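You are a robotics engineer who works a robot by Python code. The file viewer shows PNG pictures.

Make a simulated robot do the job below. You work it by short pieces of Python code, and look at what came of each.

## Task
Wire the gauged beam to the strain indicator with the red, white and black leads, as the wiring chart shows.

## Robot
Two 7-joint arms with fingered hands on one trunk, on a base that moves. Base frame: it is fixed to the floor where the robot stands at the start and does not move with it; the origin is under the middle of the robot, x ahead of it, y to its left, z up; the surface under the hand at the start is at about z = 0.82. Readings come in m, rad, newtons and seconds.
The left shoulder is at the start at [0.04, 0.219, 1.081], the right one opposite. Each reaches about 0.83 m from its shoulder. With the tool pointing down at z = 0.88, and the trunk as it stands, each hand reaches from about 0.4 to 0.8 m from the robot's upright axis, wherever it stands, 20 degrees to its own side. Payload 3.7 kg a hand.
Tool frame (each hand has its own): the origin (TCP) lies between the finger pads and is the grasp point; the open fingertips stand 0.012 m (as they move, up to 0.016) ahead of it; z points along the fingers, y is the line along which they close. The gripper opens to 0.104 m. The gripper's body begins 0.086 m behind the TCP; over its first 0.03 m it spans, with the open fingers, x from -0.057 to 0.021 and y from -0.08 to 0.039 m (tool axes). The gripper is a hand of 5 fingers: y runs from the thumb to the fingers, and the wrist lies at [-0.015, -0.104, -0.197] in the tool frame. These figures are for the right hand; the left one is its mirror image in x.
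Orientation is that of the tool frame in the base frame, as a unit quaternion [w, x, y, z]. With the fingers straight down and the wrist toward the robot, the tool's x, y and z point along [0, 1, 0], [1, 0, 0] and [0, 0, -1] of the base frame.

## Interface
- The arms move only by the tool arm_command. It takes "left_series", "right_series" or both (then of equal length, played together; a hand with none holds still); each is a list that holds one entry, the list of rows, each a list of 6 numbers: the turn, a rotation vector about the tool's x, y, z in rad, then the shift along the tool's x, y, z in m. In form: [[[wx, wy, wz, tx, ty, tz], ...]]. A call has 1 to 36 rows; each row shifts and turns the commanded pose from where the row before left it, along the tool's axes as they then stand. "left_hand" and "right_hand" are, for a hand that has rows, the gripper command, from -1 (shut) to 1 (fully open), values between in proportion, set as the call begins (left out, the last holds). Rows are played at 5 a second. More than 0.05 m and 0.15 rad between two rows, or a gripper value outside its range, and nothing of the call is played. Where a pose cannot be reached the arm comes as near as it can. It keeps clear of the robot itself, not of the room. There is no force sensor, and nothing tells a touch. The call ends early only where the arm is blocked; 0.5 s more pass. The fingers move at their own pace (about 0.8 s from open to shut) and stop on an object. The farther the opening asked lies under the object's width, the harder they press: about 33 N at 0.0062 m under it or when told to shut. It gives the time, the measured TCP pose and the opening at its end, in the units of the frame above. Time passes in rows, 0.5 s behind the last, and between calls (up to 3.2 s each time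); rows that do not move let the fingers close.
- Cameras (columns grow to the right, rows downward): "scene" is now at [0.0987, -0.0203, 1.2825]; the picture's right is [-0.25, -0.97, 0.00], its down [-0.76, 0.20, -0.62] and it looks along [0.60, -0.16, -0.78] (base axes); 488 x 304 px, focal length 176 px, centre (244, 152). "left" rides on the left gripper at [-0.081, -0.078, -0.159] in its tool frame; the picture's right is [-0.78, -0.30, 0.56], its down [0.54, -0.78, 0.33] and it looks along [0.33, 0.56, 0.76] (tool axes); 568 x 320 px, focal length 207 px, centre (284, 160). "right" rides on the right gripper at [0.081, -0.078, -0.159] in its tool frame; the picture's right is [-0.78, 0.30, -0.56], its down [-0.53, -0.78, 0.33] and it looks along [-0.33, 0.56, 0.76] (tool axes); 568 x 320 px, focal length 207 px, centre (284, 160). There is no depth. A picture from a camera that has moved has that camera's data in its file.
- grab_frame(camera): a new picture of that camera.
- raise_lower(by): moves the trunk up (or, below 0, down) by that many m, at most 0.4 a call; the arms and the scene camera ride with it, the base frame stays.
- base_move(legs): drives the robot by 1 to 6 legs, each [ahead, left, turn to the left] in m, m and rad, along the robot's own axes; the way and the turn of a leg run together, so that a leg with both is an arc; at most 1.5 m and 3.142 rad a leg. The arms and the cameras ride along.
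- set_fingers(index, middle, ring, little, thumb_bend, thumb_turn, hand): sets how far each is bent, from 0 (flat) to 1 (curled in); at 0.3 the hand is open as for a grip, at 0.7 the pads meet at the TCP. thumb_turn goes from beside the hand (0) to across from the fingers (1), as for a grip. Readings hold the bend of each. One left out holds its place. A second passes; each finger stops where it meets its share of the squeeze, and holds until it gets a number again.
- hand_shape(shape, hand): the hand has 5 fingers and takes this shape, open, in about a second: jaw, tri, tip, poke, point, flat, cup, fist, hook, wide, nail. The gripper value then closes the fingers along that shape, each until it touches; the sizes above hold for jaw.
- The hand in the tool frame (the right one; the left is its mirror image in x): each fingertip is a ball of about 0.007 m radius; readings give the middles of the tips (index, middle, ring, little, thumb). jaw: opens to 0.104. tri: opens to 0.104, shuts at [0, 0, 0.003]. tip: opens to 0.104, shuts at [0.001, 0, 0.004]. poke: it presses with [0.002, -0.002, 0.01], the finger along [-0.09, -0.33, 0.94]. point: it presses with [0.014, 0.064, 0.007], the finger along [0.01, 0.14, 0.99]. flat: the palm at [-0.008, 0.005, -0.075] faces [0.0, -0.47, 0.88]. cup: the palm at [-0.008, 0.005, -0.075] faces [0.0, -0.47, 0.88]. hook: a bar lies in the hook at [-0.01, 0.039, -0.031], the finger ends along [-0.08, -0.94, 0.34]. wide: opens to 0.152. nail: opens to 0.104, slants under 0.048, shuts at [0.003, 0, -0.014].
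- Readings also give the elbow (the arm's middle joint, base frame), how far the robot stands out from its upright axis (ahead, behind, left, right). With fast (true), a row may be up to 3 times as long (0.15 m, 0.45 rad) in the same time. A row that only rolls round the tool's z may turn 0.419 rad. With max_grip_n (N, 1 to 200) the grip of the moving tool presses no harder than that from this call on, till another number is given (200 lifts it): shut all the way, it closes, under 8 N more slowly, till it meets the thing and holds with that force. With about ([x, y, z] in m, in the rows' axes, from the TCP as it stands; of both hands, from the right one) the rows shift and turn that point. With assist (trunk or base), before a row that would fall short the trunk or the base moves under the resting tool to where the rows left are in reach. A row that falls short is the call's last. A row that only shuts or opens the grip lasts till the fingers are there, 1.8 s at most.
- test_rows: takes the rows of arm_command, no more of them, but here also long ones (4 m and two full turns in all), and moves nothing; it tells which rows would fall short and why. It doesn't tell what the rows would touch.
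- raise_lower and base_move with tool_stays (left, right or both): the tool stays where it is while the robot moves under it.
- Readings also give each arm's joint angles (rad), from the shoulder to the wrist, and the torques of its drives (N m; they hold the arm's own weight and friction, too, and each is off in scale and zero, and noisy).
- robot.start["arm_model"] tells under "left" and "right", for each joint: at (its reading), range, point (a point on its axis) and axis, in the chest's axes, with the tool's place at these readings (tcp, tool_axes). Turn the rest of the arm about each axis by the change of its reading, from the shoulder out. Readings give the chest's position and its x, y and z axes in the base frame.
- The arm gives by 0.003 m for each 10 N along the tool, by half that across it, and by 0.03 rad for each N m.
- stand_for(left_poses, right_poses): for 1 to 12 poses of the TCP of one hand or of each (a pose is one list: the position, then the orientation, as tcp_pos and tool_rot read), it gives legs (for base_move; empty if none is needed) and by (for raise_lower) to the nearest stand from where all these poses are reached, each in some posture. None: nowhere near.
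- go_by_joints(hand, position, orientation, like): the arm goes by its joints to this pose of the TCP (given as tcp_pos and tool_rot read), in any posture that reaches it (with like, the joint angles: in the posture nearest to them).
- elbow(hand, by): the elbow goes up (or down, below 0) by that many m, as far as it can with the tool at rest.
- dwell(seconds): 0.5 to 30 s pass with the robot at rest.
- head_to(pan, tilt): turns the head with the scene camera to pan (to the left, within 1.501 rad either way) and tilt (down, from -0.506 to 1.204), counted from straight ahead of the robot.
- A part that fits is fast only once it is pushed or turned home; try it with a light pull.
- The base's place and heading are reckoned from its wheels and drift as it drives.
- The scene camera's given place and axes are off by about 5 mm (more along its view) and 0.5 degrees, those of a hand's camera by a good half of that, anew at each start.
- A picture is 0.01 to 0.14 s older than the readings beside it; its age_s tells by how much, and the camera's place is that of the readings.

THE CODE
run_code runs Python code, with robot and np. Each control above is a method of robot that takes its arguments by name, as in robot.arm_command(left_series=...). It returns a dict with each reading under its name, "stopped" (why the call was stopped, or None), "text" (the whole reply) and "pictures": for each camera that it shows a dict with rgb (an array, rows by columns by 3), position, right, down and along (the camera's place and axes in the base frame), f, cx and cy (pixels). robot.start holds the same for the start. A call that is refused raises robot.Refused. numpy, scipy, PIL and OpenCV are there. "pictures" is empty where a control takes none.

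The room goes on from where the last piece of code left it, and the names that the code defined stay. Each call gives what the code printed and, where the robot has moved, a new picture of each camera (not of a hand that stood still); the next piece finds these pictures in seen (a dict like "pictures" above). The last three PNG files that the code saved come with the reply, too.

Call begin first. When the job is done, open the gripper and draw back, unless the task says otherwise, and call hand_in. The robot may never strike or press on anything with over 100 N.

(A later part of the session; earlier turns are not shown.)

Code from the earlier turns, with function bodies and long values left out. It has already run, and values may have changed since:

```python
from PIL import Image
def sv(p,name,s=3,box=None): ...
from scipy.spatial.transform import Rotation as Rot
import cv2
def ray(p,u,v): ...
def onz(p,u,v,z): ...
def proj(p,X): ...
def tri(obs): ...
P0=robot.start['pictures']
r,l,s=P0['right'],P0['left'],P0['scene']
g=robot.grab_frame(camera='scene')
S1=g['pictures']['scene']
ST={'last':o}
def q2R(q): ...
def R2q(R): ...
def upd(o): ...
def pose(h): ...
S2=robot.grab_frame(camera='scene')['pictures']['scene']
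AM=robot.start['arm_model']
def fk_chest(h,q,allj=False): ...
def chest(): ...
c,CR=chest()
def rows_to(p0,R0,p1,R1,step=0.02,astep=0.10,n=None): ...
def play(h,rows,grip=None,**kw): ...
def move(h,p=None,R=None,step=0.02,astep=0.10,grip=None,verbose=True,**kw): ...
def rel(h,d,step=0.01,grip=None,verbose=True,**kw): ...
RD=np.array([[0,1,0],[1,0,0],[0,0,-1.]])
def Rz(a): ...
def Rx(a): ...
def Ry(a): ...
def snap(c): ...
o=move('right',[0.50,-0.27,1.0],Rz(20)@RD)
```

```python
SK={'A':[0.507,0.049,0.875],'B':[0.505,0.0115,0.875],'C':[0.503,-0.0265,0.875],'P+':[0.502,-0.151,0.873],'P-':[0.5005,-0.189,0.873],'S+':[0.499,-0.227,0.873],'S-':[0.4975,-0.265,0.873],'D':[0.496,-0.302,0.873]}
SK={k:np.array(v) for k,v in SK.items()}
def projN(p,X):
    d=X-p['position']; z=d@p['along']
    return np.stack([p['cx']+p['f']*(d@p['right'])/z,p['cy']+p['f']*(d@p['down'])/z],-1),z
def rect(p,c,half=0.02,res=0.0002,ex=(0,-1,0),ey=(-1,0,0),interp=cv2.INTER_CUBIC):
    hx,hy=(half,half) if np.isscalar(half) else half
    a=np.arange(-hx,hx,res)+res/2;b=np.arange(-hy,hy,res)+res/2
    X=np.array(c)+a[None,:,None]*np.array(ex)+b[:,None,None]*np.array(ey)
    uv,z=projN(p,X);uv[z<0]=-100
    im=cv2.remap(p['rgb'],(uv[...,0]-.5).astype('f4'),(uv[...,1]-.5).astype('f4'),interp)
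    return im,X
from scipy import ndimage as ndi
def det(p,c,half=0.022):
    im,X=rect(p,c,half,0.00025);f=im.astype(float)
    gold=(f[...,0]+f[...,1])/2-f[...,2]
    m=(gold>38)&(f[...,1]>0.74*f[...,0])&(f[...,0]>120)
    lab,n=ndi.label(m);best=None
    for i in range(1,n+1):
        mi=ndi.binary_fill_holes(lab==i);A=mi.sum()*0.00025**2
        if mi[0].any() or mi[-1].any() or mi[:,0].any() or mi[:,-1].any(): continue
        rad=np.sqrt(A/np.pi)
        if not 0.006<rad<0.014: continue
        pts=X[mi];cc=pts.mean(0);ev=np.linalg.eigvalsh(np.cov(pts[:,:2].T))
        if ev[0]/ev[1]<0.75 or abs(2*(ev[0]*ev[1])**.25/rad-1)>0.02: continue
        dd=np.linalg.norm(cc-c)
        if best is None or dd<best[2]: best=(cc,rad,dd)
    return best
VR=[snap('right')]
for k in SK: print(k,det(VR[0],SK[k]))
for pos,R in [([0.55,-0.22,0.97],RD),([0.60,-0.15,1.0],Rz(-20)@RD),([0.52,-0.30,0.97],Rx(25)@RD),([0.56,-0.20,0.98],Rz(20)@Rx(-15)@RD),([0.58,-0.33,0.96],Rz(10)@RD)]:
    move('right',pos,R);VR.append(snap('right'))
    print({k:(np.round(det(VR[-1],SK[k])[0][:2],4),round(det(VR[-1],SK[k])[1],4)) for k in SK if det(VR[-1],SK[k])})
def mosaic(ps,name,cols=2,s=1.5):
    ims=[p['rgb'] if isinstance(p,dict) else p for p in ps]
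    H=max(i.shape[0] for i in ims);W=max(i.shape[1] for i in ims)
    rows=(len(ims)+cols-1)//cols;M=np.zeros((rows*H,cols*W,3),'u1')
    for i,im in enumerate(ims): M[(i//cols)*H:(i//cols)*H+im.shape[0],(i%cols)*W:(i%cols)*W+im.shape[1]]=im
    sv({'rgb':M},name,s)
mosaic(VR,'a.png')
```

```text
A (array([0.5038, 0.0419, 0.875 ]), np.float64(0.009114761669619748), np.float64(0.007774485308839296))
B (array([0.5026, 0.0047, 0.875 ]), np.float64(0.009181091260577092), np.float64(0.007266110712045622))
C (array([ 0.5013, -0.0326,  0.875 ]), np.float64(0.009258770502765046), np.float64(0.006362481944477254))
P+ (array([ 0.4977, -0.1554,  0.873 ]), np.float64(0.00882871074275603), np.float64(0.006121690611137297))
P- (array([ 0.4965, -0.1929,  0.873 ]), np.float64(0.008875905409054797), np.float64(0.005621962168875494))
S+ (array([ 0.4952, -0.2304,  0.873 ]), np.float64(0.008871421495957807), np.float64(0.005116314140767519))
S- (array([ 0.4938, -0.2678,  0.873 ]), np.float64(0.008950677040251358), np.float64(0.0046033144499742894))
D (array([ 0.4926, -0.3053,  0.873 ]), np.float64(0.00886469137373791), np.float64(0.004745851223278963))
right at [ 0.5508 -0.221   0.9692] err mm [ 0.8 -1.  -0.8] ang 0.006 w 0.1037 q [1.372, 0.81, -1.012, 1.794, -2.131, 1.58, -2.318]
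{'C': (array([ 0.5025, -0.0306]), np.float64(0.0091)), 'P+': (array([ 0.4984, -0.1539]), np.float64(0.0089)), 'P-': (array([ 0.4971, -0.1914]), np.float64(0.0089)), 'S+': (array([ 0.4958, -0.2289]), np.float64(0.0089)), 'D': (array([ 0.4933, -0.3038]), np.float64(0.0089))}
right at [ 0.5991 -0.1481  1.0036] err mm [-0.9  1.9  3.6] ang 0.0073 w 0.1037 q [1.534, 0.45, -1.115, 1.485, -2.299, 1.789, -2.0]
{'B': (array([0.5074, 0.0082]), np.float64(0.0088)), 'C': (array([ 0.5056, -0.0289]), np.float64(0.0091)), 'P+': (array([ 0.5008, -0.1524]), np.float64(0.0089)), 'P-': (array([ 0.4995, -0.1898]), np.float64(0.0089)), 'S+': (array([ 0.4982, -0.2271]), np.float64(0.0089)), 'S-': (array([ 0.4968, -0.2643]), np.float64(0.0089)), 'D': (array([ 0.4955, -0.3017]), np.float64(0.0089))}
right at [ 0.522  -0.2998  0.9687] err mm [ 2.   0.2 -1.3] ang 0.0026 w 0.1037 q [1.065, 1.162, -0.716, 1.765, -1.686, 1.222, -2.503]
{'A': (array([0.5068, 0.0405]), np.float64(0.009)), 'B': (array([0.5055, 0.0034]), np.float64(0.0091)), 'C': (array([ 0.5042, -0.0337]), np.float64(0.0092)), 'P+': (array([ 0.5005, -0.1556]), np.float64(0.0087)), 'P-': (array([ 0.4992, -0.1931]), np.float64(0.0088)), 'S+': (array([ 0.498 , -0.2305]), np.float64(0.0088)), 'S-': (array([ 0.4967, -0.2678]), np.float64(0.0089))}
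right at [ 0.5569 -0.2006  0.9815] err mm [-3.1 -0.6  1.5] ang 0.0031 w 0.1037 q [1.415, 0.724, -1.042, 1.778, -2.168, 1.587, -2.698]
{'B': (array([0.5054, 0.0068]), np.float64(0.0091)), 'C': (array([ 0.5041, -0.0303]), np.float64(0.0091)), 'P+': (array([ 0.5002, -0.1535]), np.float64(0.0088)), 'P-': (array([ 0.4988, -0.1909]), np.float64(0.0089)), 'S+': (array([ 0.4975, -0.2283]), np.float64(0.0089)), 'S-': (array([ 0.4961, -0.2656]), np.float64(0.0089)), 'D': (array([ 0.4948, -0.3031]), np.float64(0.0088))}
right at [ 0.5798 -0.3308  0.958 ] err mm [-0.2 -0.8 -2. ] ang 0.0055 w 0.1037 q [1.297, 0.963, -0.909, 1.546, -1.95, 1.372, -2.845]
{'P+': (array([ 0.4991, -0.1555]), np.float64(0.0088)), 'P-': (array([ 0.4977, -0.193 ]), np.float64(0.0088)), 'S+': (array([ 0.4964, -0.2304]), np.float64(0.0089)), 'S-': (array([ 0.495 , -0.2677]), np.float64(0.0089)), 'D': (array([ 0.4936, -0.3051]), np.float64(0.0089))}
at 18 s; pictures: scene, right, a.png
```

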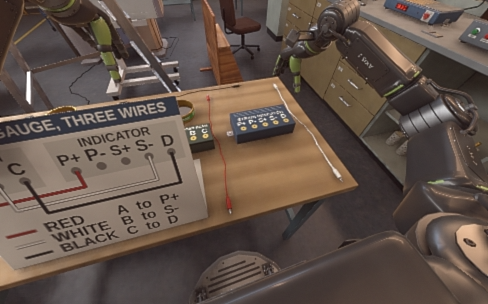

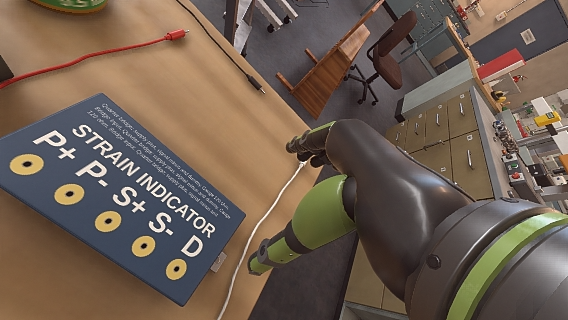

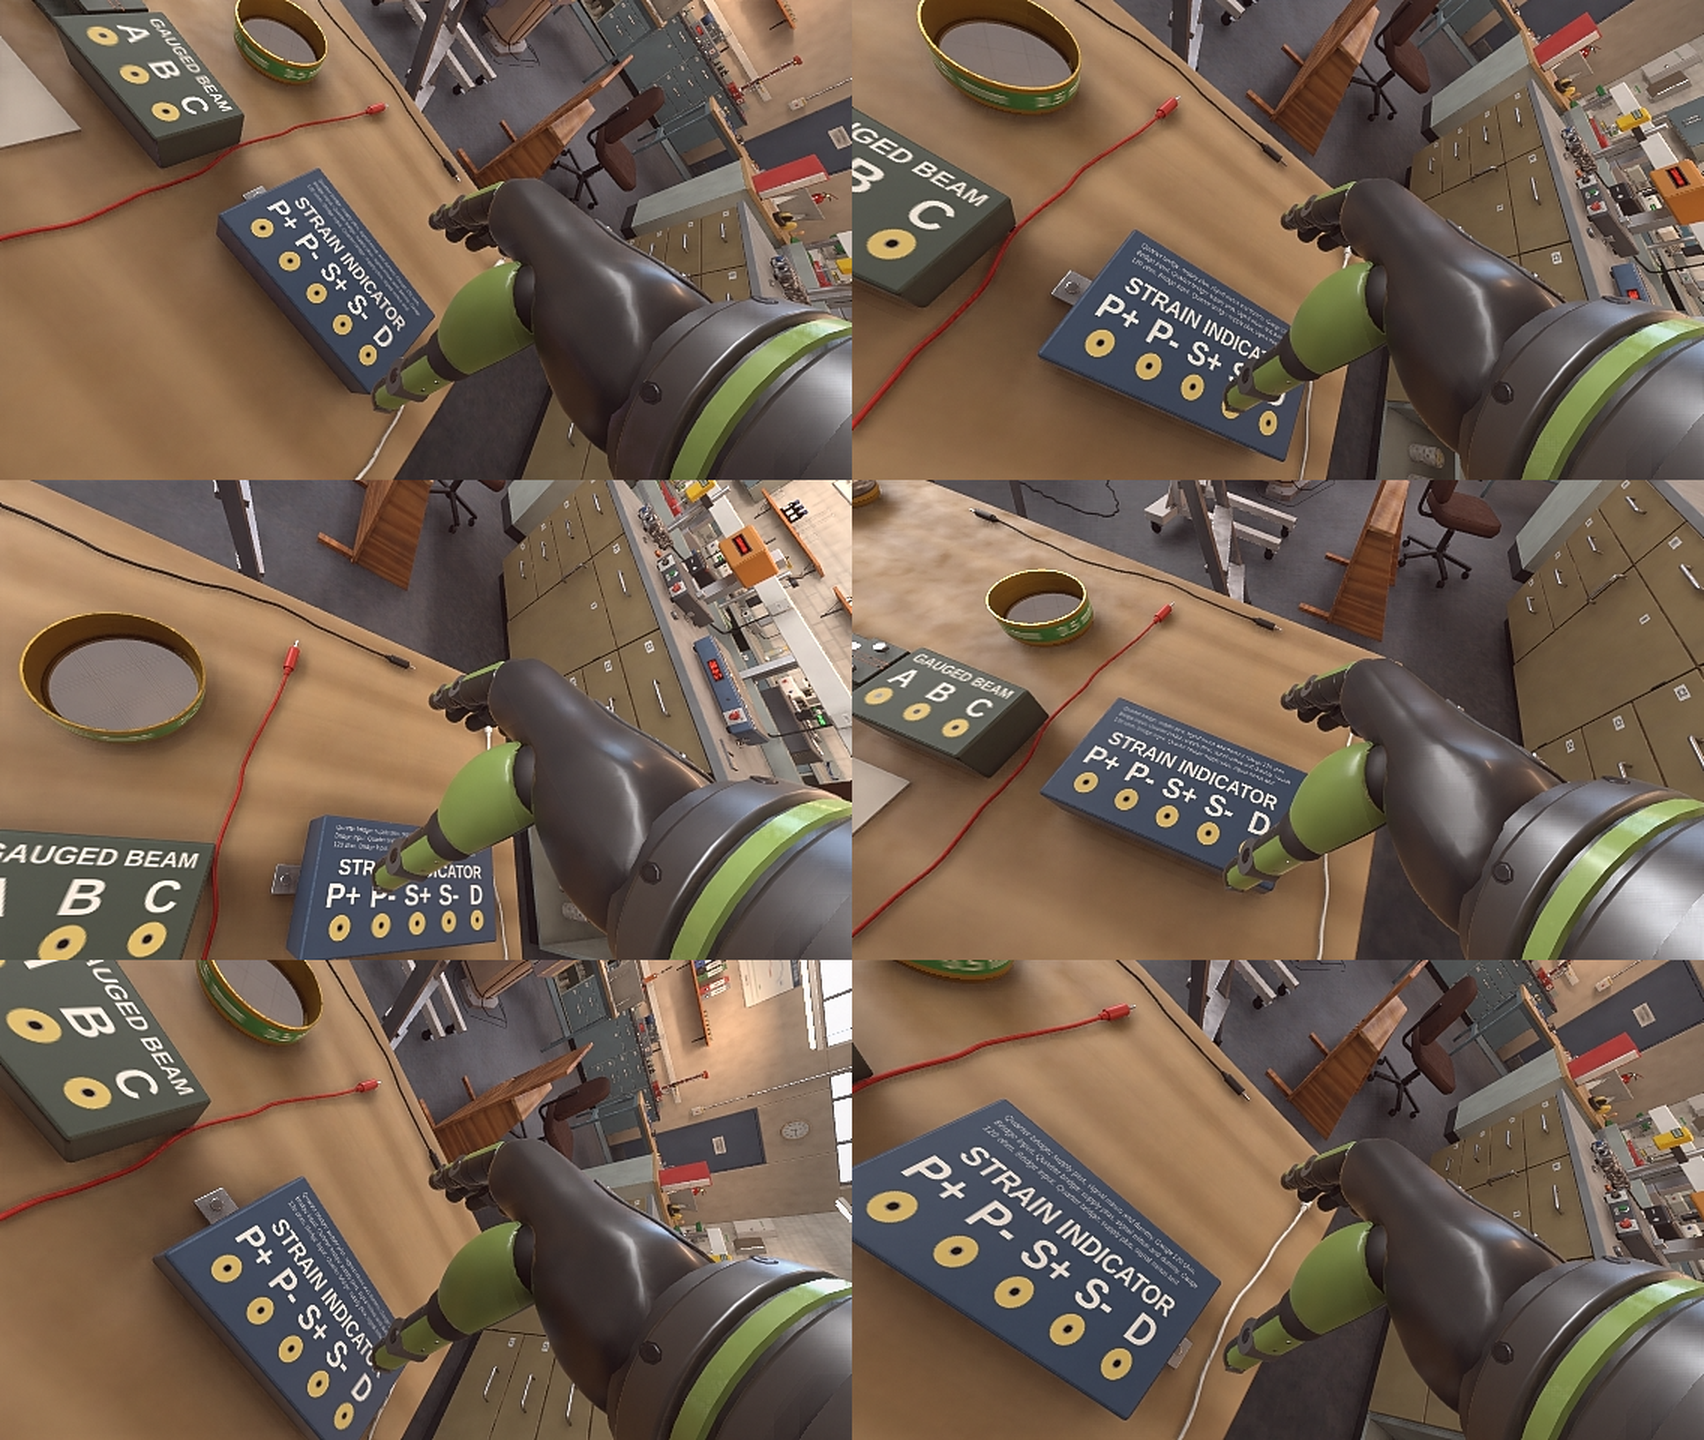

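```python
from scipy.optimize import least_squares
def camR(p): return np.stack([p['right'],p['down'],p['along']],1)
def corr(p,x):
    q=dict(p);R=camR(p);R2=R@Rot.from_rotvec(x[:3]).as_matrix()
    q['position']=np.array(p['position'])+R@x[3:6];q['right'],q['down'],q['along']=R2.T;return q
def getobs(V):
    ob=[]
    for i,p in enumerate(V):
        for k in SK:
            d=det(p,SK[k])
            if d: ob.append((i,k,proj(p,d[0])))
    return ob
KS=list(SK)
def bundle(V,ob):
    def res(x):
        X=x[6:30].reshape(8,3);pv=x[30:].reshape(-1,6);r=[]
        C=[corr(corr(p,pv[i]),x[:6]) for i,p in enumerate(V)]
        for i,k,uv in ob: r+=list((proj(C[i],X[KS.index(k)])-uv)/0.15)
        r+=list(x[:3]/0.006)+list(x[3:6]/0.003)
        r+=list((pv/np.array([.001]*3+[.0003]*3)).ravel())
        r+=list((X-np.array([SK[k] for k in KS])).ravel()/0.05)
        return np.array(r)
    x0=np.r_[np.zeros(6),np.array([SK[k] for k in KS]).ravel(),np.zeros(6*len(V))]
    s_=least_squares(res,x0,x_scale=0.001);cov=np.linalg.inv(s_.jac.T@s_.jac)
    print('rms px',np.sqrt(np.mean(s_.fun[:2*len(ob)]**2))*.15,'cam',s_.x[:6],'+-',np.sqrt(np.diag(cov))[:6])
    print(np.c_[s_.x[6:30].reshape(8,3),np.sqrt(np.diag(cov))[6:30].reshape(8,3)]);print(s_.x[30:].reshape(-1,6)*1000)
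    return s_.x
xb=bundle(VR,getobs(VR))
move('right',[0.55,-0.17,1.08],RD)
ims=[];ims2=[]
for sh in ['tip','tri','nail']:
    o=upd(robot.hand_shape(shape=sh,hand='right'))
    for gv in ([-0.3,-0.6,-0.8,-1] if sh=='nail' else [-0.5,-0.8]):
        o=play('right',[[0]*6]*3,grip=gv)
        print(sh,gv,o['right_grip_width'],o['right_bend'],o['right_fingertips'])
        if gv==-0.8:
            ims.append(snap('right'));ims2.append(snap('scene'))
mosaic(ims+ims2,'a.png',3,1.1)
```

```text
rms px 0.061761834692408424 cam [-0.0025  0.0051 -0.0026 -0.001  -0.0011 -0.0001] +- [0.0019 0.0026 0.0029 0.001  0.0009 0.0017]
[[ 0.5078  0.0475  0.8677  0.0015  0.0014  0.0017]
 [ 0.5064  0.009   0.8684  0.0014  0.001   0.0013]
 [ 0.5048 -0.029   0.869   0.0013  0.0009  0.0012]
 [ 0.5003 -0.1545  0.8698  0.0012  0.0007  0.001 ]
 [ 0.4989 -0.1924  0.8702  0.0011  0.0007  0.001 ]
 [ 0.4975 -0.2302  0.8705  0.0011  0.0007  0.001 ]
 [ 0.4961 -0.2679  0.8707  0.0011  0.0007  0.001 ]
 [ 0.4947 -0.3057  0.8711  0.001   0.0007  0.0011]]
[[ 1.001   0.7456  0.6522 -0.0962 -0.4785  0.4325]
 [ 0.8682  1.3334  0.8461  0.0413 -0.2725  0.726 ]
 [ 0.1313 -0.305  -0.8779  0.1507 -0.1328 -0.4068]
 [-1.8384 -1.0773  1.0121 -0.1767  0.5305 -0.4486]
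 [-1.0733 -1.0479 -1.4787 -0.2099  0.5548 -0.3849]
 [ 0.8411  0.4928 -0.2248  0.2843 -0.2148  0.0775]]
right at [ 0.5512 -0.1697  1.0821] err mm [1.2 0.3 2.1] ang 0.0063 w 0.1037 q [1.628, 0.593, -0.986, 1.613, -2.049, 1.792, -2.323]
tip -0.5 0.0238 [0.6, 0.93, 0.95, 0.96, 0.61, 1.0] [[0.0002, 0.0199, 0.0038], [-0.0075, -0.0044, -0.0466], [-0.0246, -0.0069, -0.0545], [-0.0362, -0.0085, -0.0623], [-0.0004, -0.0197, 0.0033]]
tip -0.8 0.0099 [0.66, 0.93, 0.95, 0.96, 0.67, 1.0] [[0.0011, 0.0125, 0.0043], [-0.009, -0.004, -0.0468], [-0.0251, -0.0067, -0.0566], [-0.0371, -0.0076, -0.0618], [0.001, -0.0134, 0.0026]]
tri -0.5 0.0255 [0.6, 0.6, 0.95, 0.96, 0.6, 1.0] [[0.0086, 0.0198, 0.0047], [-0.0088, 0.0197, 0.0041], [-0.0252, -0.0073, -0.0541], [-0.0359, -0.0074, -0.0617], [0.0, -0.021, 0.0033]]
tri -0.8 0.0096 [0.7, 0.7, 0.96, 0.97, 0.67, 1.0] [[0.0076, 0.0081, 0.0031], [-0.0092, 0.0083, 0.0015], [-0.0247, -0.0068, -0.057], [-0.0357, -0.0081, -0.0625], [0.0, -0.0054, 0.0005]]
nail -0.3 0.0361 [0.67, 0.93, 0.95, 0.96, 0.46, 1.0] [[0.0017, 0.0252, -0.0138], [-0.0089, -0.0043, -0.0476], [-0.0248, -0.0076, -0.0563], [-0.0366, -0.0087, -0.0619], [0.0018, -0.0263, -0.0154]]
nail -0.6 0.0218 [0.72, 0.93, 0.95, 0.96, 0.5, 1.0] [[0.0037, 0.0174, -0.0141], [-0.0089, -0.0043, -0.0476], [-0.0254, -0.0063, -0.0548], [-0.0366, -0.0087, -0.0619], [0.0027, -0.0174, -0.0151]]
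nail -0.8 0.0094 [0.74, 0.93, 0.95, 0.96, 0.5, 1.0] [[0.0028, 0.0119, -0.0137], [-0.0093, -0.0044, -0.0479], [-0.0254, -0.0063, -0.0548], [-0.0368, -0.0083, -0.0624], [0.0034, -0.0135, -0.0149]]
nail -1 0.0002 [0.77, 0.97, 0.98, 0.99, 0.52, 1.0] [[0.004, 0.0029, -0.0142], [-0.0095, -0.0038, -0.0531], [-0.0252, -0.0064, -0.0594], [-0.036, -0.0085, -0.0662], [0.0029, -0.006, -0.015]]
at 36 s; pictures: scene, right, a.png
```

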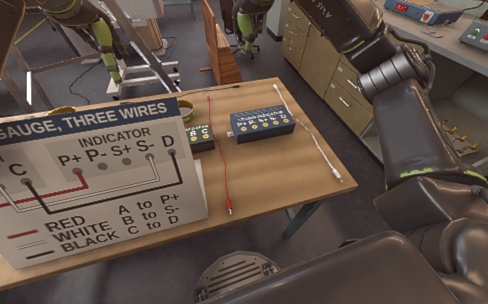

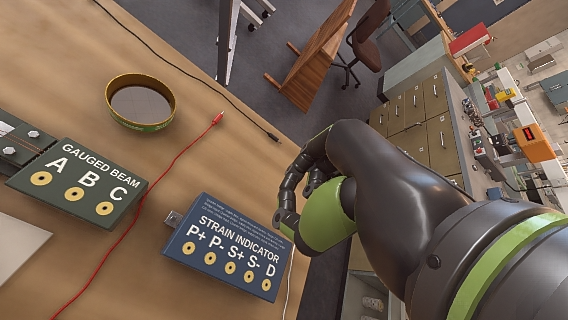

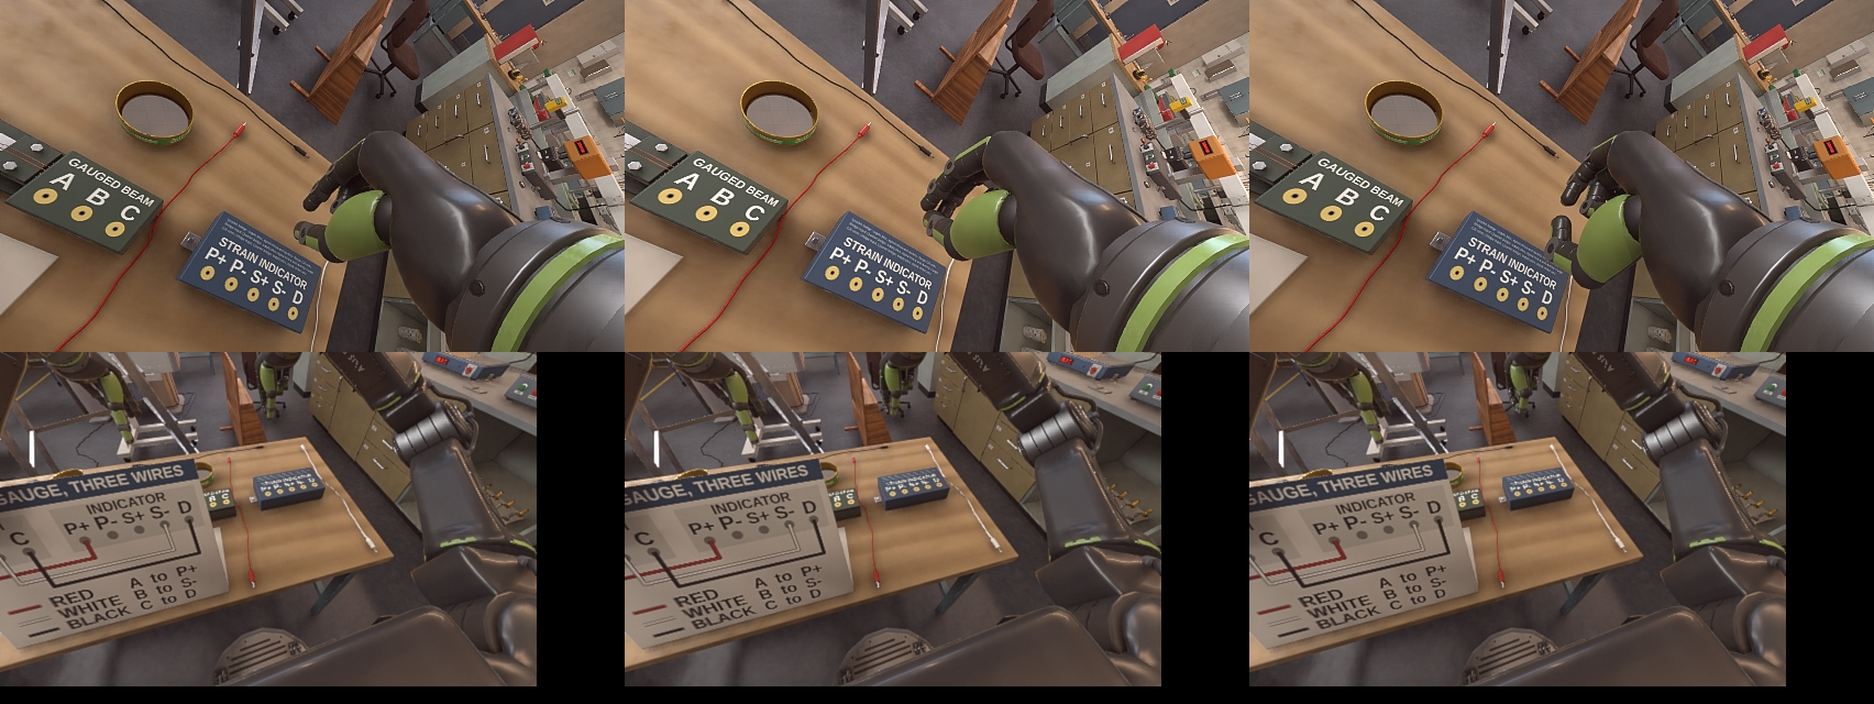

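```python
for i,k in enumerate(KS): SK[k]=xb[6+3*i:9+3*i].copy()
CAL={'right':xb[:6].copy(),'left':np.zeros(6),'scene':np.zeros(6)}
o=upd(robot.hand_shape(shape='tip',hand='right'))
o=upd(robot.raise_lower(by=0.14)); print(o['text'])
L1=snap('left');R1=snap('right');S3=snap('scene')
def topmap(p,name,z=0.82,c=(0.55,0.0),half=(0.5,0.35),res=0.0007):
    im,X=rect(p,[c[0],c[1],z],half,res);im=im.copy()
    for y in np.arange(-1,1.5,0.1):
        u=int(((c[1]+half[0])-y)/res)
        if 0<=u<im.shape[1]: cv2.line(im,(u,0),(u,im.shape[0]),(0,255,255),1);cv2.putText(im,'%.1f'%y,(u+2,12),0,0.45,(0,255,255),1)
    for x in np.arange(0,1.2,0.1):
        v=int(((c[0]+half[1])-x)/res)
        if 0<=v<im.shape[0]: cv2.line(im,(0,v),(im.shape[1],v),(0,255,255),1);cv2.putText(im,'%.1f'%x,(2,v-2),0,0.45,(0,255,255),1)
    Image.fromarray(im).save(name)
topmap(corr(VR[3],CAL['right']),'a.png');sv(L1,'b.png');topmap(S3,'c.png')
```

```text
time: 41.8
left_tcp_pos: [0.5772, 0.1232, 1.2217]
left_tool_rot: [-0.001, 0.708, 0.707, 0.0]
left_grip_width: 0.1036
left_shape: jaw
left_bend: [0.3, 0.3, 0.3, 0.3, 0.3, 0.97]
left_fingertips: [[-0.0059, 0.0582, 0.0027], [0.0105, 0.0591, 0.0037], [0.0287, 0.0596, 0.0002], [0.0426, 0.058, -0.0188], [0.0006, -0.0595, 0.0017]]
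left_joint angles: [1.592, 0.398, -0.897, 1.466, 0.935, -1.845, 0.777]
left_joint torques: [18.06, 1.01, 5.78, -0.06, -0.41, 0.4, 0.08]
left_elbow: [0.3432, 0.3299, 1.2393]
right_tcp_pos: [0.552, -0.1699, 1.2204]
right_tool_rot: [-0.002, 0.706, 0.708, -0.002]
right_grip_width: 0.0998
right_shape: tip
right_bend: [0.31, 0.93, 0.95, 0.96, 0.32, 0.97]
right_fingertips: [[-0.0002, 0.057, 0.0034], [-0.0082, -0.0033, -0.0461], [-0.0254, -0.0071, -0.0561], [-0.0361, -0.0081, -0.0615], [0.0, -0.0593, 0.0025]]
right_joint angles: [1.648, 0.597, -0.998, 1.607, -2.033, 1.791, -2.321]
right_joint torques: [13.91, -1.58, 6.19, 0.83, -0.49, -0.24, -0.21]
right_elbow: [0.3118, -0.3831, 1.2508]
trunk travel left (down, up): [-0.458, 0.013]
robot x, y, heading: [0.0007, 0.0006, -0.004]
stands out: [0.653, 0.3, 0.406, 0.462]
chest position: [0.0037, 0.0001, 1.2186]
chest axes: [[1.0, 0.0, -0.0035], [0.0, 1.0, 0.0003], [0.0035, -0.0003, 1.0]]
head pan, tilt: [-0.3, 0.901]
at 42 s; pictures: scene, right, left, a.png, b.png, c.png
```

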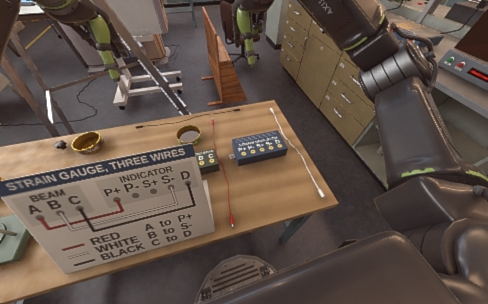

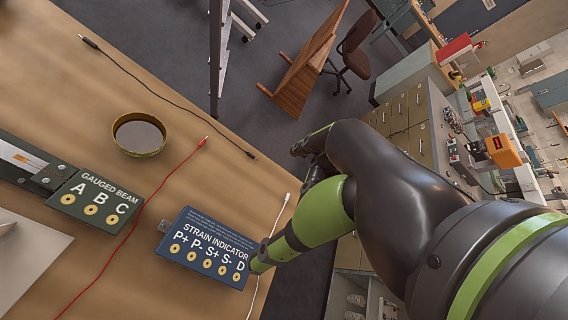

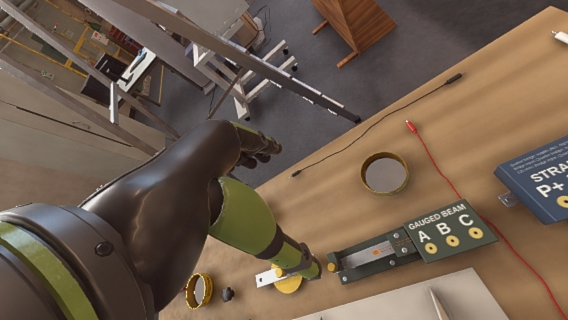

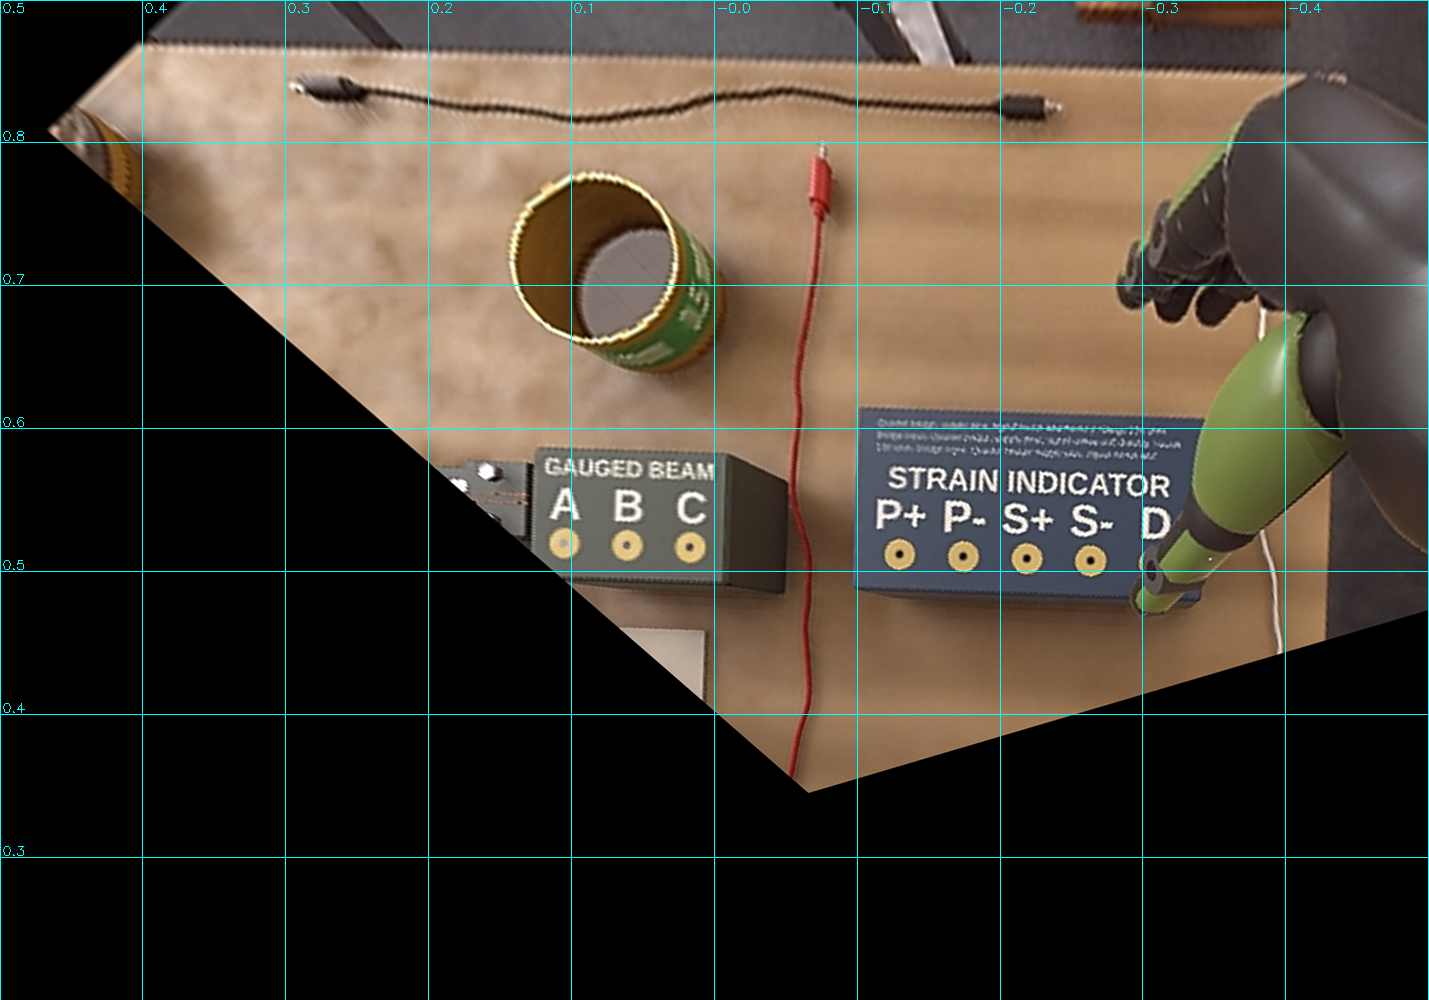

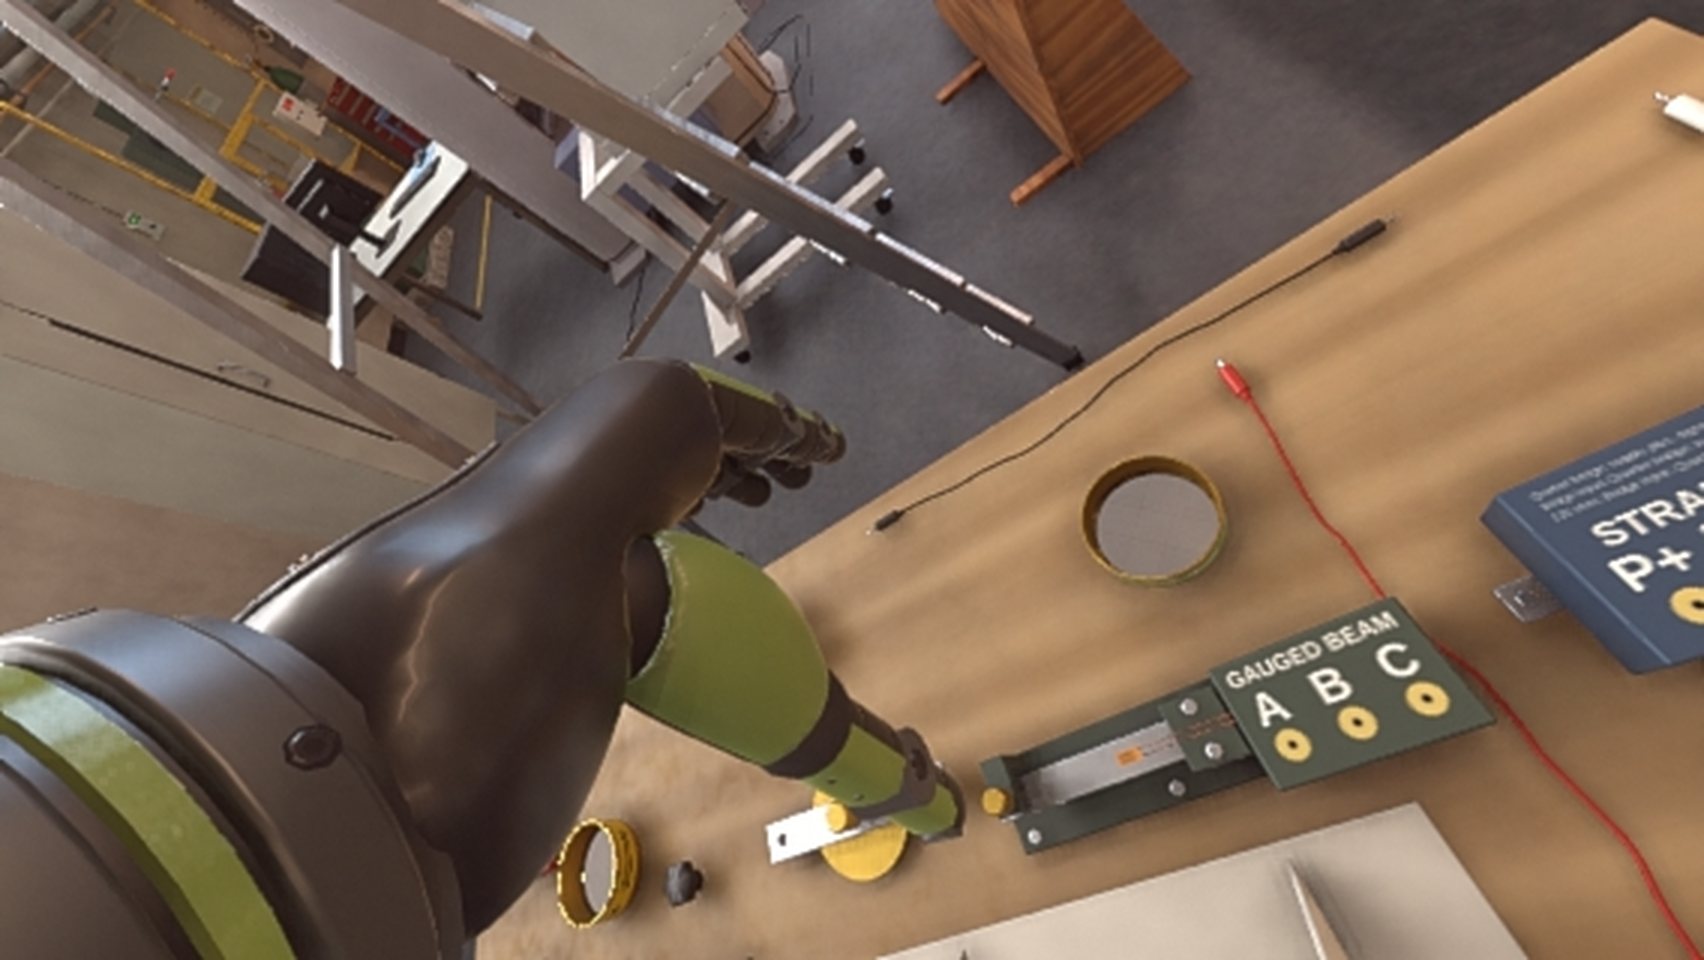

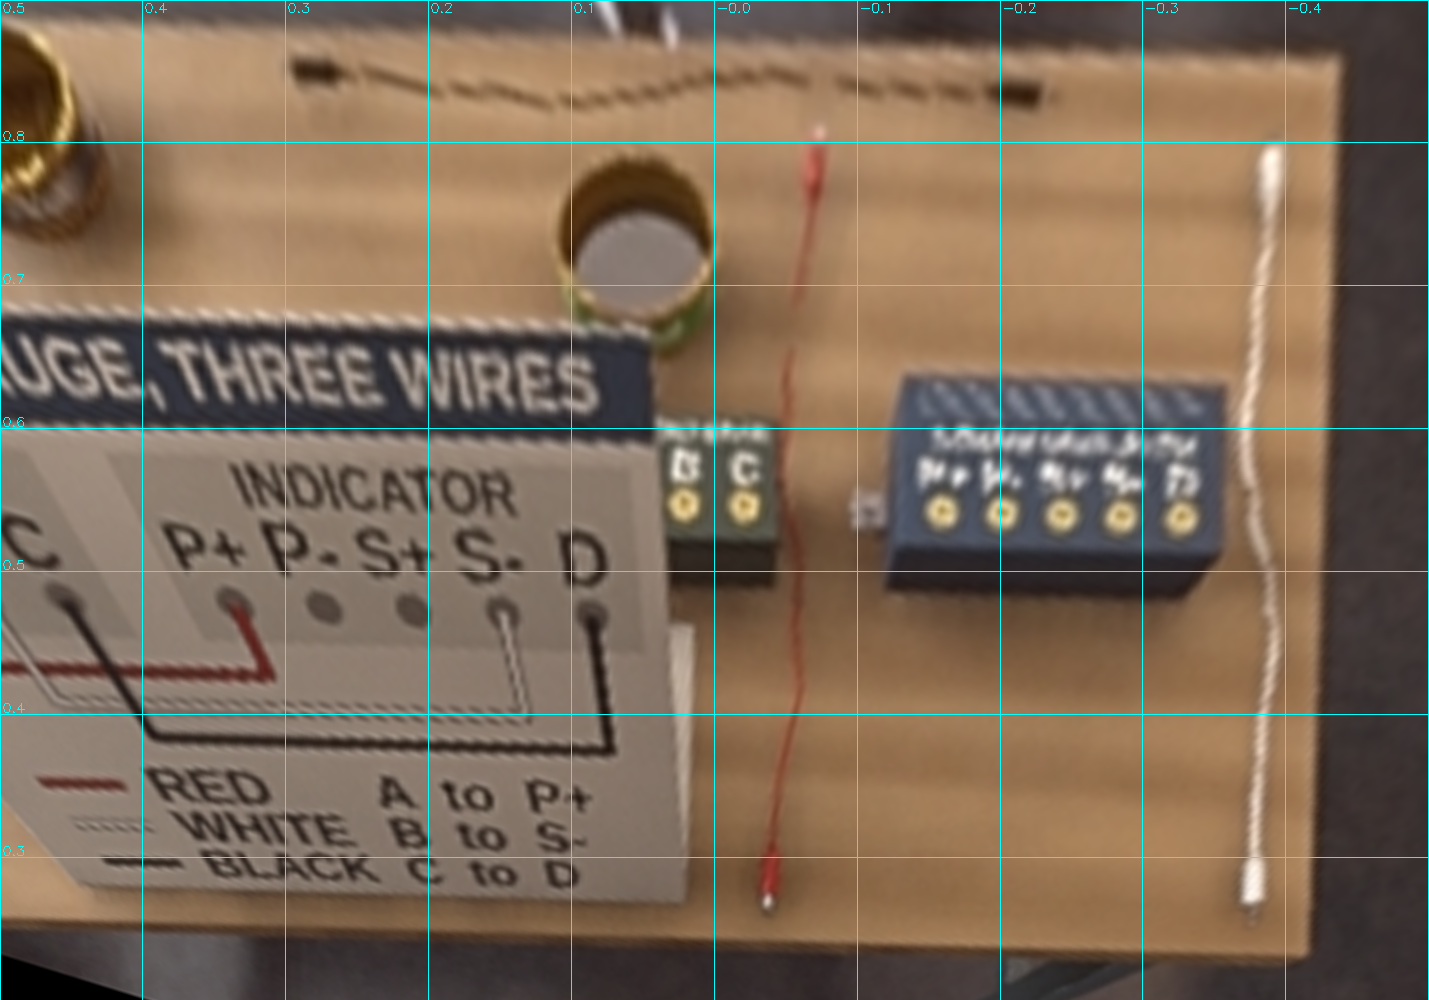

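```python
print('chart TR',tri([(s,557/3,285/3),(S1,921/3,321/3),(S3,192.5,143.5)]))
def ik(h,p,R,q0,cpos,CR=np.eye(3),w0=0.02):
    lo,hi=np.array(AM[h]['range']).T
    pc=CR.T@(np.array(p)-cpos)-np.array([0.0035,0,-0.0024]);Rc=CR.T@R
    def f(q):
        tp,TR=fk_chest(h,q)
        return np.r_[(tp-pc)*10,Rot.from_matrix(Rc.T@TR).as_rotvec()*2,w0*(q-q0)]
    r_=least_squares(f,np.clip(q0,lo+.03,hi-.03),bounds=(lo+.02,hi-.02),max_nfev=60)
    q=r_.x;tp,TR,pts,_=fk_chest(h,q,True)
    return q,np.linalg.norm(r_.fun[:6]),cpos+pts@CR.T,np.min(np.minimum(q-lo,hi-q))
def Rpick(psi,beta):
    p=np.array([np.cos(np.radians(psi)),np.sin(np.radians(psi)),0]);dn=np.array([0,0,-1.]);b=np.radians(beta)
    z=np.sin(b)*p+np.cos(b)*dn;x=-np.cos(b)*p+np.sin(b)*dn
    return np.stack([x,np.cross(z,x),z],1)
def Rins(yaw,alpha): return Rz(yaw)@Rx(alpha)@RD
qr=np.array(ST['last']['right_joint angles']);ql=np.array(ST['last']['left_joint angles'])
cands={'redfar':([0.765,-0.075,0.83],Rpick(0,45)),'whitefar':([0.765,-0.385,0.83],Rpick(0,45)),'blackR':([0.82,-0.21,0.83],Rpick(-90,45)),'blackR0':([0.82,-0.21,0.83],Rpick(-90,0)),
 'rednear0':([0.29,-0.04,0.83],Rpick(-180,0)),'rednear0b':([0.29,-0.04,0.83],Rpick(0,0)),'whitenear0':([0.285,-0.376,0.83],Rpick(-180,0)),'front-Y':([0.35,-0.28,0.83],Rpick(-90,45)),
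 'A0':([0.508,0.047,0.9],Rins(0,45)),'A30':([0.508,0.047,0.9],Rins(30,45)),'A50':([0.508,0.047,0.9],Rins(50,45)),'D0':([0.495,-0.305,0.9],Rins(0,45)),'D30':([0.495,-0.305,0.9],Rins(30,45))}
for cp in ([0,0,1.21],[0,0,1.08],[0,-0.2,1.12],[0.06,-0.2,1.12]):
    print(cp)
    for k,(p,R) in cands.items():
        q,e,pts,mg=ik('right',p,R,np.array([1.3,0.8,-1.0,1.7,-2.0,1.5,-2.3]),np.array(cp))
        print('  %-11s e %.3f mg %.2f'%(k,e,mg),np.round(q,2),'elb',np.round(pts[3],2),'wr',np.round(pts[5],2),'cam',np.round(p+R@np.array([.081,-.078,-.159]),2))
```

```text
chart TR (array([0.4127, 0.0136, 1.0874]), [array([ 0.2, -0.5]), array([-0.6,  0. ]), array([0.3, 0.2])])
[0, 0, 1.21]
  redfar      e 0.234 mg 0.03 [ 1.24 -0.03 -2.35  0.14 -2.83 -0.56 -2.53] elb [ 0.33 -0.2   1.09] wr [ 0.6  -0.17  0.99] cam [ 0.6  -0.15  0.89]
  whitefar    e 0.616 mg 0.08 [ 1.22  0.42 -2.26  0.13 -2.79 -0.83 -2.79] elb [ 0.31 -0.33  1.1 ] wr [ 0.57 -0.44  1.  ] cam [ 0.6  -0.46  0.89]
  blackR      e 0.878 mg 0.10 [ 1.23 -0.08 -1.79  0.13 -2.59  0.64 -2.51] elb [ 0.33 -0.17  1.1 ] wr [ 0.6  -0.13  1.  ] cam [ 0.74 -0.04  0.89]
  blackR0     e 0.710 mg 0.04 [ 1.24  0.06 -1.2   0.13 -2.1   0.46 -2.96] elb [ 0.34 -0.22  1.11] wr [ 0.62 -0.22  1.03] cam [ 0.74 -0.13  0.99]
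  rednear0    e 0.001 mg 0.02 [ 1.22  0.05 -1.87  1.81 -1.81  1.99  0.3 ] elb [ 0.33 -0.21  1.1 ] wr [0.27 0.06 1.03] cam [0.37 0.04 0.99]
  rednear0b   e 0.002 mg 0.02 [ 1.51  0.64 -2.21  2.14 -2.13  0.4  -2.98] elb [ 0.3  -0.39  1.18] wr [ 0.3  -0.14  1.03] cam [ 0.21 -0.12  0.99]
  whitenear0  e 0.001 mg 0.11 [ 0.61  1.22 -1.24  2.26 -2.5   1.9  -0.52] elb [ 0.12 -0.51  1.11] wr [ 0.27 -0.27  1.03] cam [ 0.37 -0.3   0.99]
  front-Y     e 0.001 mg 0.02 [ 1.27  0.68 -2.19  2.2  -2.84  1.93 -1.62] elb [ 0.28 -0.41  1.12] wr [ 0.24 -0.15  0.98] cam [ 0.27 -0.11  0.89]
  A0          e 0.000 mg 0.25 [ 0.63  0.41 -0.93  1.76 -2.61  0.85 -1.85] elb [ 0.22 -0.33  0.98] wr [ 0.4  -0.1   1.03] cam [ 0.43 -0.01  1.07]
  A30         e 0.000 mg 0.16 [ 0.8   0.38 -0.92  1.4  -1.74  0.88 -2.84] elb [ 0.26 -0.32  1.01] wr [ 0.49 -0.14  1.03] cam [ 0.47 -0.04  1.07]
  A50         e 0.389 mg 0.02 [ 0.96  0.34 -1.05  1.3  -1.57  1.01 -2.98] elb [ 0.29 -0.31  1.04] wr [ 0.51 -0.12  1.06] cam [ 0.5  -0.05  1.07]
  D0          e 0.006 mg 0.02 [ 0.18  0.88 -0.11  1.58 -1.56  0.95 -2.98] elb [ 0.09 -0.46  1.01] wr [ 0.39 -0.45  1.03] cam [ 0.42 -0.36  1.07]
  D30         e 0.744 mg 0.02 [ 0.48  0.9  -0.34  1.52 -1.57  1.24 -2.98] elb [ 0.15 -0.46  1.04] wr [ 0.44 -0.43  1.08] cam [ 0.46 -0.39  1.07]
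[0, 0, 1.08]
  redfar      e 0.003 mg 0.02 [ 1.57  0.06 -2.49  0.44 -2.84 -0.59 -2.31] elb [ 0.35 -0.23  1.07] wr [ 0.63 -0.18  0.98] cam [ 0.6  -0.15  0.89]
  whitefar    e 0.360 mg 0.02 [ 1.44  0.45 -2.38  0.13 -2.84 -1.01 -2.59] elb [ 0.32 -0.34  1.03] wr [ 0.59 -0.46  0.98] cam [ 0.6  -0.46  0.89]
  blackR      e 0.615 mg 0.10 [ 1.4  -0.11 -1.54  0.13 -2.64  0.81 -2.76] elb [ 0.35 -0.16  1.03] wr [ 0.63 -0.11  0.98] cam [ 0.74 -0.04  0.89]
  blackR0     e 0.491 mg 0.02 [ 1.46  0.08 -1.54  0.16 -1.73  0.67 -2.98] elb [ 0.35 -0.22  1.05] wr [ 0.64 -0.22  1.02] cam [ 0.74 -0.13  0.99]
  rednear0    e 0.001 mg 0.02 [ 1.59  0.04 -1.76  1.97 -1.39  1.99  0.39] elb [ 0.36 -0.21  1.08] wr [0.27 0.06 1.03] cam [0.37 0.04 0.99]
  rednear0b   e 0.020 mg 0.02 [ 2.24  0.41 -2.55  2.34 -1.64  0.06 -2.98] elb [ 0.28 -0.34  1.25] wr [ 0.3  -0.14  1.03] cam [ 0.21 -0.12  0.99]
  whitenear0  e 0.002 mg 0.02 [ 1.64  1.35 -1.89  2.47 -2.04  1.99 -0.48] elb [ 0.13 -0.52  1.08] wr [ 0.27 -0.27  1.03] cam [ 0.37 -0.3   0.99]
  front-Y     e 0.001 mg 0.02 [ 1.72  0.71 -2.21  2.48 -2.45  1.99 -1.61] elb [ 0.29 -0.41  1.11] wr [ 0.24 -0.15  0.98] cam [ 0.27 -0.11  0.89]
  A0          e 0.000 mg 0.42 [ 0.9   0.44 -0.91  1.92 -2.44  1.13 -1.72] elb [ 0.28 -0.34  0.91] wr [ 0.4  -0.1   1.03] cam [ 0.43 -0.01  1.07]
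  A30         e 0.000 mg 0.44 [ 1.01  0.41 -0.88  1.56 -1.73  1.06 -2.57] elb [ 0.29 -0.33  0.93] wr [ 0.49 -0.14  1.03] cam [ 0.47 -0.04  1.07]
  A50         e 0.095 mg 0.02 [ 1.04  0.25 -0.75  1.27 -1.57  1.35 -2.98] elb [ 0.31 -0.28  0.94] wr [ 0.54 -0.13  1.04] cam [ 0.5  -0.05  1.07]
  D0          e 0.001 mg 0.19 [ 0.8   1.37 -0.84  1.74 -1.15  0.72 -2.81] elb [ 0.1  -0.53  1.04] wr [ 0.39 -0.45  1.03] cam [ 0.42 -0.36  1.07]
  D30         e 0.393 mg 0.02 [ 0.66  0.76 -0.04  1.45 -1.57  1.68 -2.98] elb [ 0.2  -0.44  0.91] wr [ 0.45 -0.46  1.05] cam [ 0.46 -0.39  1.07]
[0, -0.2, 1.12]
  redfar      e 0.403 mg 0.02 [ 1.38 -0.32 -2.55  0.19 -2.84 -0.35 -2.18] elb [ 0.33 -0.31  1.05] wr [ 0.59 -0.2   0.97] cam [ 0.6  -0.15  0.89]
  whitefar    e 0.032 mg 0.02 [ 1.4   0.17 -2.41  0.16 -2.84 -0.83 -2.46] elb [ 0.35 -0.46  1.05] wr [ 0.63 -0.49  0.98] cam [ 0.6  -0.46  0.89]
  blackR      e 1.114 mg 0.05 [ 1.35 -0.35 -1.8   0.13 -2.52  0.82 -2.51] elb [ 0.32 -0.29  1.05] wr [ 0.58 -0.17  0.99] cam [ 0.74 -0.04  0.89]
  blackR0     e 0.749 mg 0.10 [ 1.37 -0.21 -1.4   0.13 -2.16  0.6  -2.58] elb [ 0.34 -0.33  1.06] wr [ 0.62 -0.25  1.01] cam [ 0.74 -0.13  0.99]
  rednear0    e 0.399 mg 0.02 [ 1.38 -0.38 -1.67  1.38 -1.61  1.99  0.22] elb [ 0.32 -0.28  1.06] wr [0.28 0.01 1.04] cam [0.37 0.04 0.99]
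  rednear0b   e 0.000 mg 0.02 [ 1.13  0.11 -1.47  1.89 -2.08  1.11 -2.98] elb [ 0.33 -0.43  0.99] wr [ 0.3  -0.14  1.03] cam [ 0.21 -0.12  0.99]
  whitenear0  e 0.001 mg 0.02 [ 1.5   0.49 -1.87  2.3  -1.67  1.99  0.29] elb [ 0.32 -0.55  1.09] wr [ 0.27 -0.27  1.03] cam [ 0.37 -0.3   0.99]
  front-Y     e 0.001 mg 0.02 [ 1.63 -0.07 -2.11  2.   -2.01  1.99 -1.3 ] elb [ 0.35 -0.38  1.13] wr [ 0.24 -0.15  0.98] cam [ 0.27 -0.11  0.89]
  A0          e 0.000 mg 0.09 [ 0.96 -0.11 -1.12  1.42 -2.77  1.05 -1.56] elb [ 0.3  -0.37  0.95] wr [ 0.4  -0.1   1.03] cam [ 0.43 -0.01  1.07]
  A30         e 0.000 mg 0.30 [ 1.07 -0.1  -1.05  1.1  -1.97  0.86 -2.48] elb [ 0.32 -0.37  0.98] wr [ 0.49 -0.14  1.03] cam [ 0.47 -0.04  1.07]
  A50         e 0.177 mg 0.02 [ 1.19 -0.19 -1.06  0.81 -1.57  0.99 -2.98] elb [ 0.33 -0.34  1.02] wr [ 0.53 -0.13  1.04] cam [ 0.5  -0.05  1.07]
  D0          e 0.000 mg 0.51 [ 0.74  0.92 -0.84  2.   -2.11  0.81 -1.97] elb [ 0.19 -0.66  0.98] wr [ 0.39 -0.46  1.03] cam [ 0.42 -0.36  1.07]
  D30         e 0.000 mg 0.09 [ 0.79  0.72 -0.68  1.6  -1.48  1.13 -2.91] elb [ 0.22 -0.62  0.96] wr [ 0.48 -0.49  1.03] cam [ 0.46 -0.39  1.07]
[0.06, -0.2, 1.12]
  redfar      e 0.050 mg 0.02 [ 1.54 -0.27 -2.55  0.54 -2.84 -0.23 -2.12] elb [ 0.4  -0.32  1.1 ] wr [ 0.63 -0.18  0.98] cam [ 0.6  -0.15  0.89]
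  whitefar    e 0.001 mg 0.02 [ 1.64  0.48 -2.36  0.98 -2.84 -0.42 -2.64] elb [ 0.39 -0.55  1.13] wr [ 0.63 -0.49  0.98] cam [ 0.6  -0.46  0.89]
  blackR      e 0.724 mg 0.02 [ 1.33 -0.38 -1.58  0.17 -2.72  1.   -2.52] elb [ 0.38 -0.28  1.05] wr [ 0.63 -0.15  0.99] cam [ 0.74 -0.04  0.89]
  blackR0     e 0.300 mg 0.10 [ 1.38 -0.24 -1.31  0.13 -2.22  0.75 -2.61] elb [ 0.4  -0.33  1.07] wr [ 0.67 -0.24  1.02] cam [ 0.74 -0.13  0.99]
  rednear0    e 0.476 mg 0.02 [ 1.32 -0.38 -1.66  1.53 -1.57  1.99  0.4 ] elb [ 0.38 -0.28  1.05] wr [ 0.29 -0.    1.04] cam [0.37 0.04 0.99]
  rednear0b   e 0.000 mg 0.21 [ 1.08  0.07 -1.52  2.04 -2.22  1.18 -2.79] elb [ 0.38 -0.42  0.97] wr [ 0.3  -0.14  1.03] cam [ 0.21 -0.12  0.99]
  whitenear0  e 0.001 mg 0.02 [ 1.45  0.43 -1.9   2.46 -1.61  1.99  0.55] elb [ 0.39 -0.53  1.08] wr [ 0.27 -0.27  1.03] cam [ 0.37 -0.3   0.99]
  front-Y     e 0.001 mg 0.02 [ 1.67 -0.2  -2.14  2.12 -1.84  1.99 -1.05] elb [ 0.4  -0.34  1.14] wr [ 0.24 -0.15  0.98] cam [ 0.27 -0.11  0.89]
  A0          e 0.001 mg 0.02 [ 0.95 -0.06 -1.23  1.64 -2.84  1.17 -1.37] elb [ 0.36 -0.38  0.94] wr [ 0.4  -0.1   1.03] cam [ 0.43 -0.01  1.07]
  A30         e 0.000 mg 0.38 [ 1.   -0.03 -1.11  1.4  -2.15  0.9  -2.22] elb [ 0.37 -0.39  0.96] wr [ 0.49 -0.14  1.03] cam [ 0.47 -0.04  1.07]
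  A50         e 0.001 mg 0.11 [ 1.05 -0.15 -0.97  1.06 -1.73  1.06 -2.89] elb [ 0.37 -0.35  0.98] wr [ 0.55 -0.13  1.03] cam [ 0.5  -0.05  1.07]
  D0          e 0.001 mg 0.28 [ 0.64  1.05 -0.83  2.23 -2.23  0.79 -1.79] elb [ 0.21 -0.69  0.99] wr [ 0.39 -0.45  1.03] cam [ 0.42 -0.36  1.07]
  D30         e 0.000 mg 0.20 [ 0.7   0.89 -0.71  1.87 -1.46  1.01 -2.8 ] elb [ 0.24 -0.66  0.97] wr [ 0.48 -0.49  1.03] cam [ 0.46 -0.39  1.07]
at 42 s; pictures: none, as the robot has not moved
```

```python
o=upd(robot.head_to(pan=-0.5,tilt=1.2));S4=snap('scene');sv(S4,'a.png')
print(S4['position'])
# look back at own body with the right camera
R=Rz(-35)@Ry(35)@RD
print(robot.test_rows(right_series=[rows_to(*pose('right'),np.array([0.42,-0.42,1.15]),R,0.04,0.12)])['text'])
```

```text
[ 0.075  -0.0278  1.4003]
every row is in reach
right fingertips at the last pose, as now bent (base frame): [[0.454, -0.446, 1.115], [0.432, -0.44, 1.191], [0.425, -0.456, 1.2], [0.42, -0.466, 1.205], [0.377, -0.392, 1.182]]
at 43 s; pictures: scene, a.png
```

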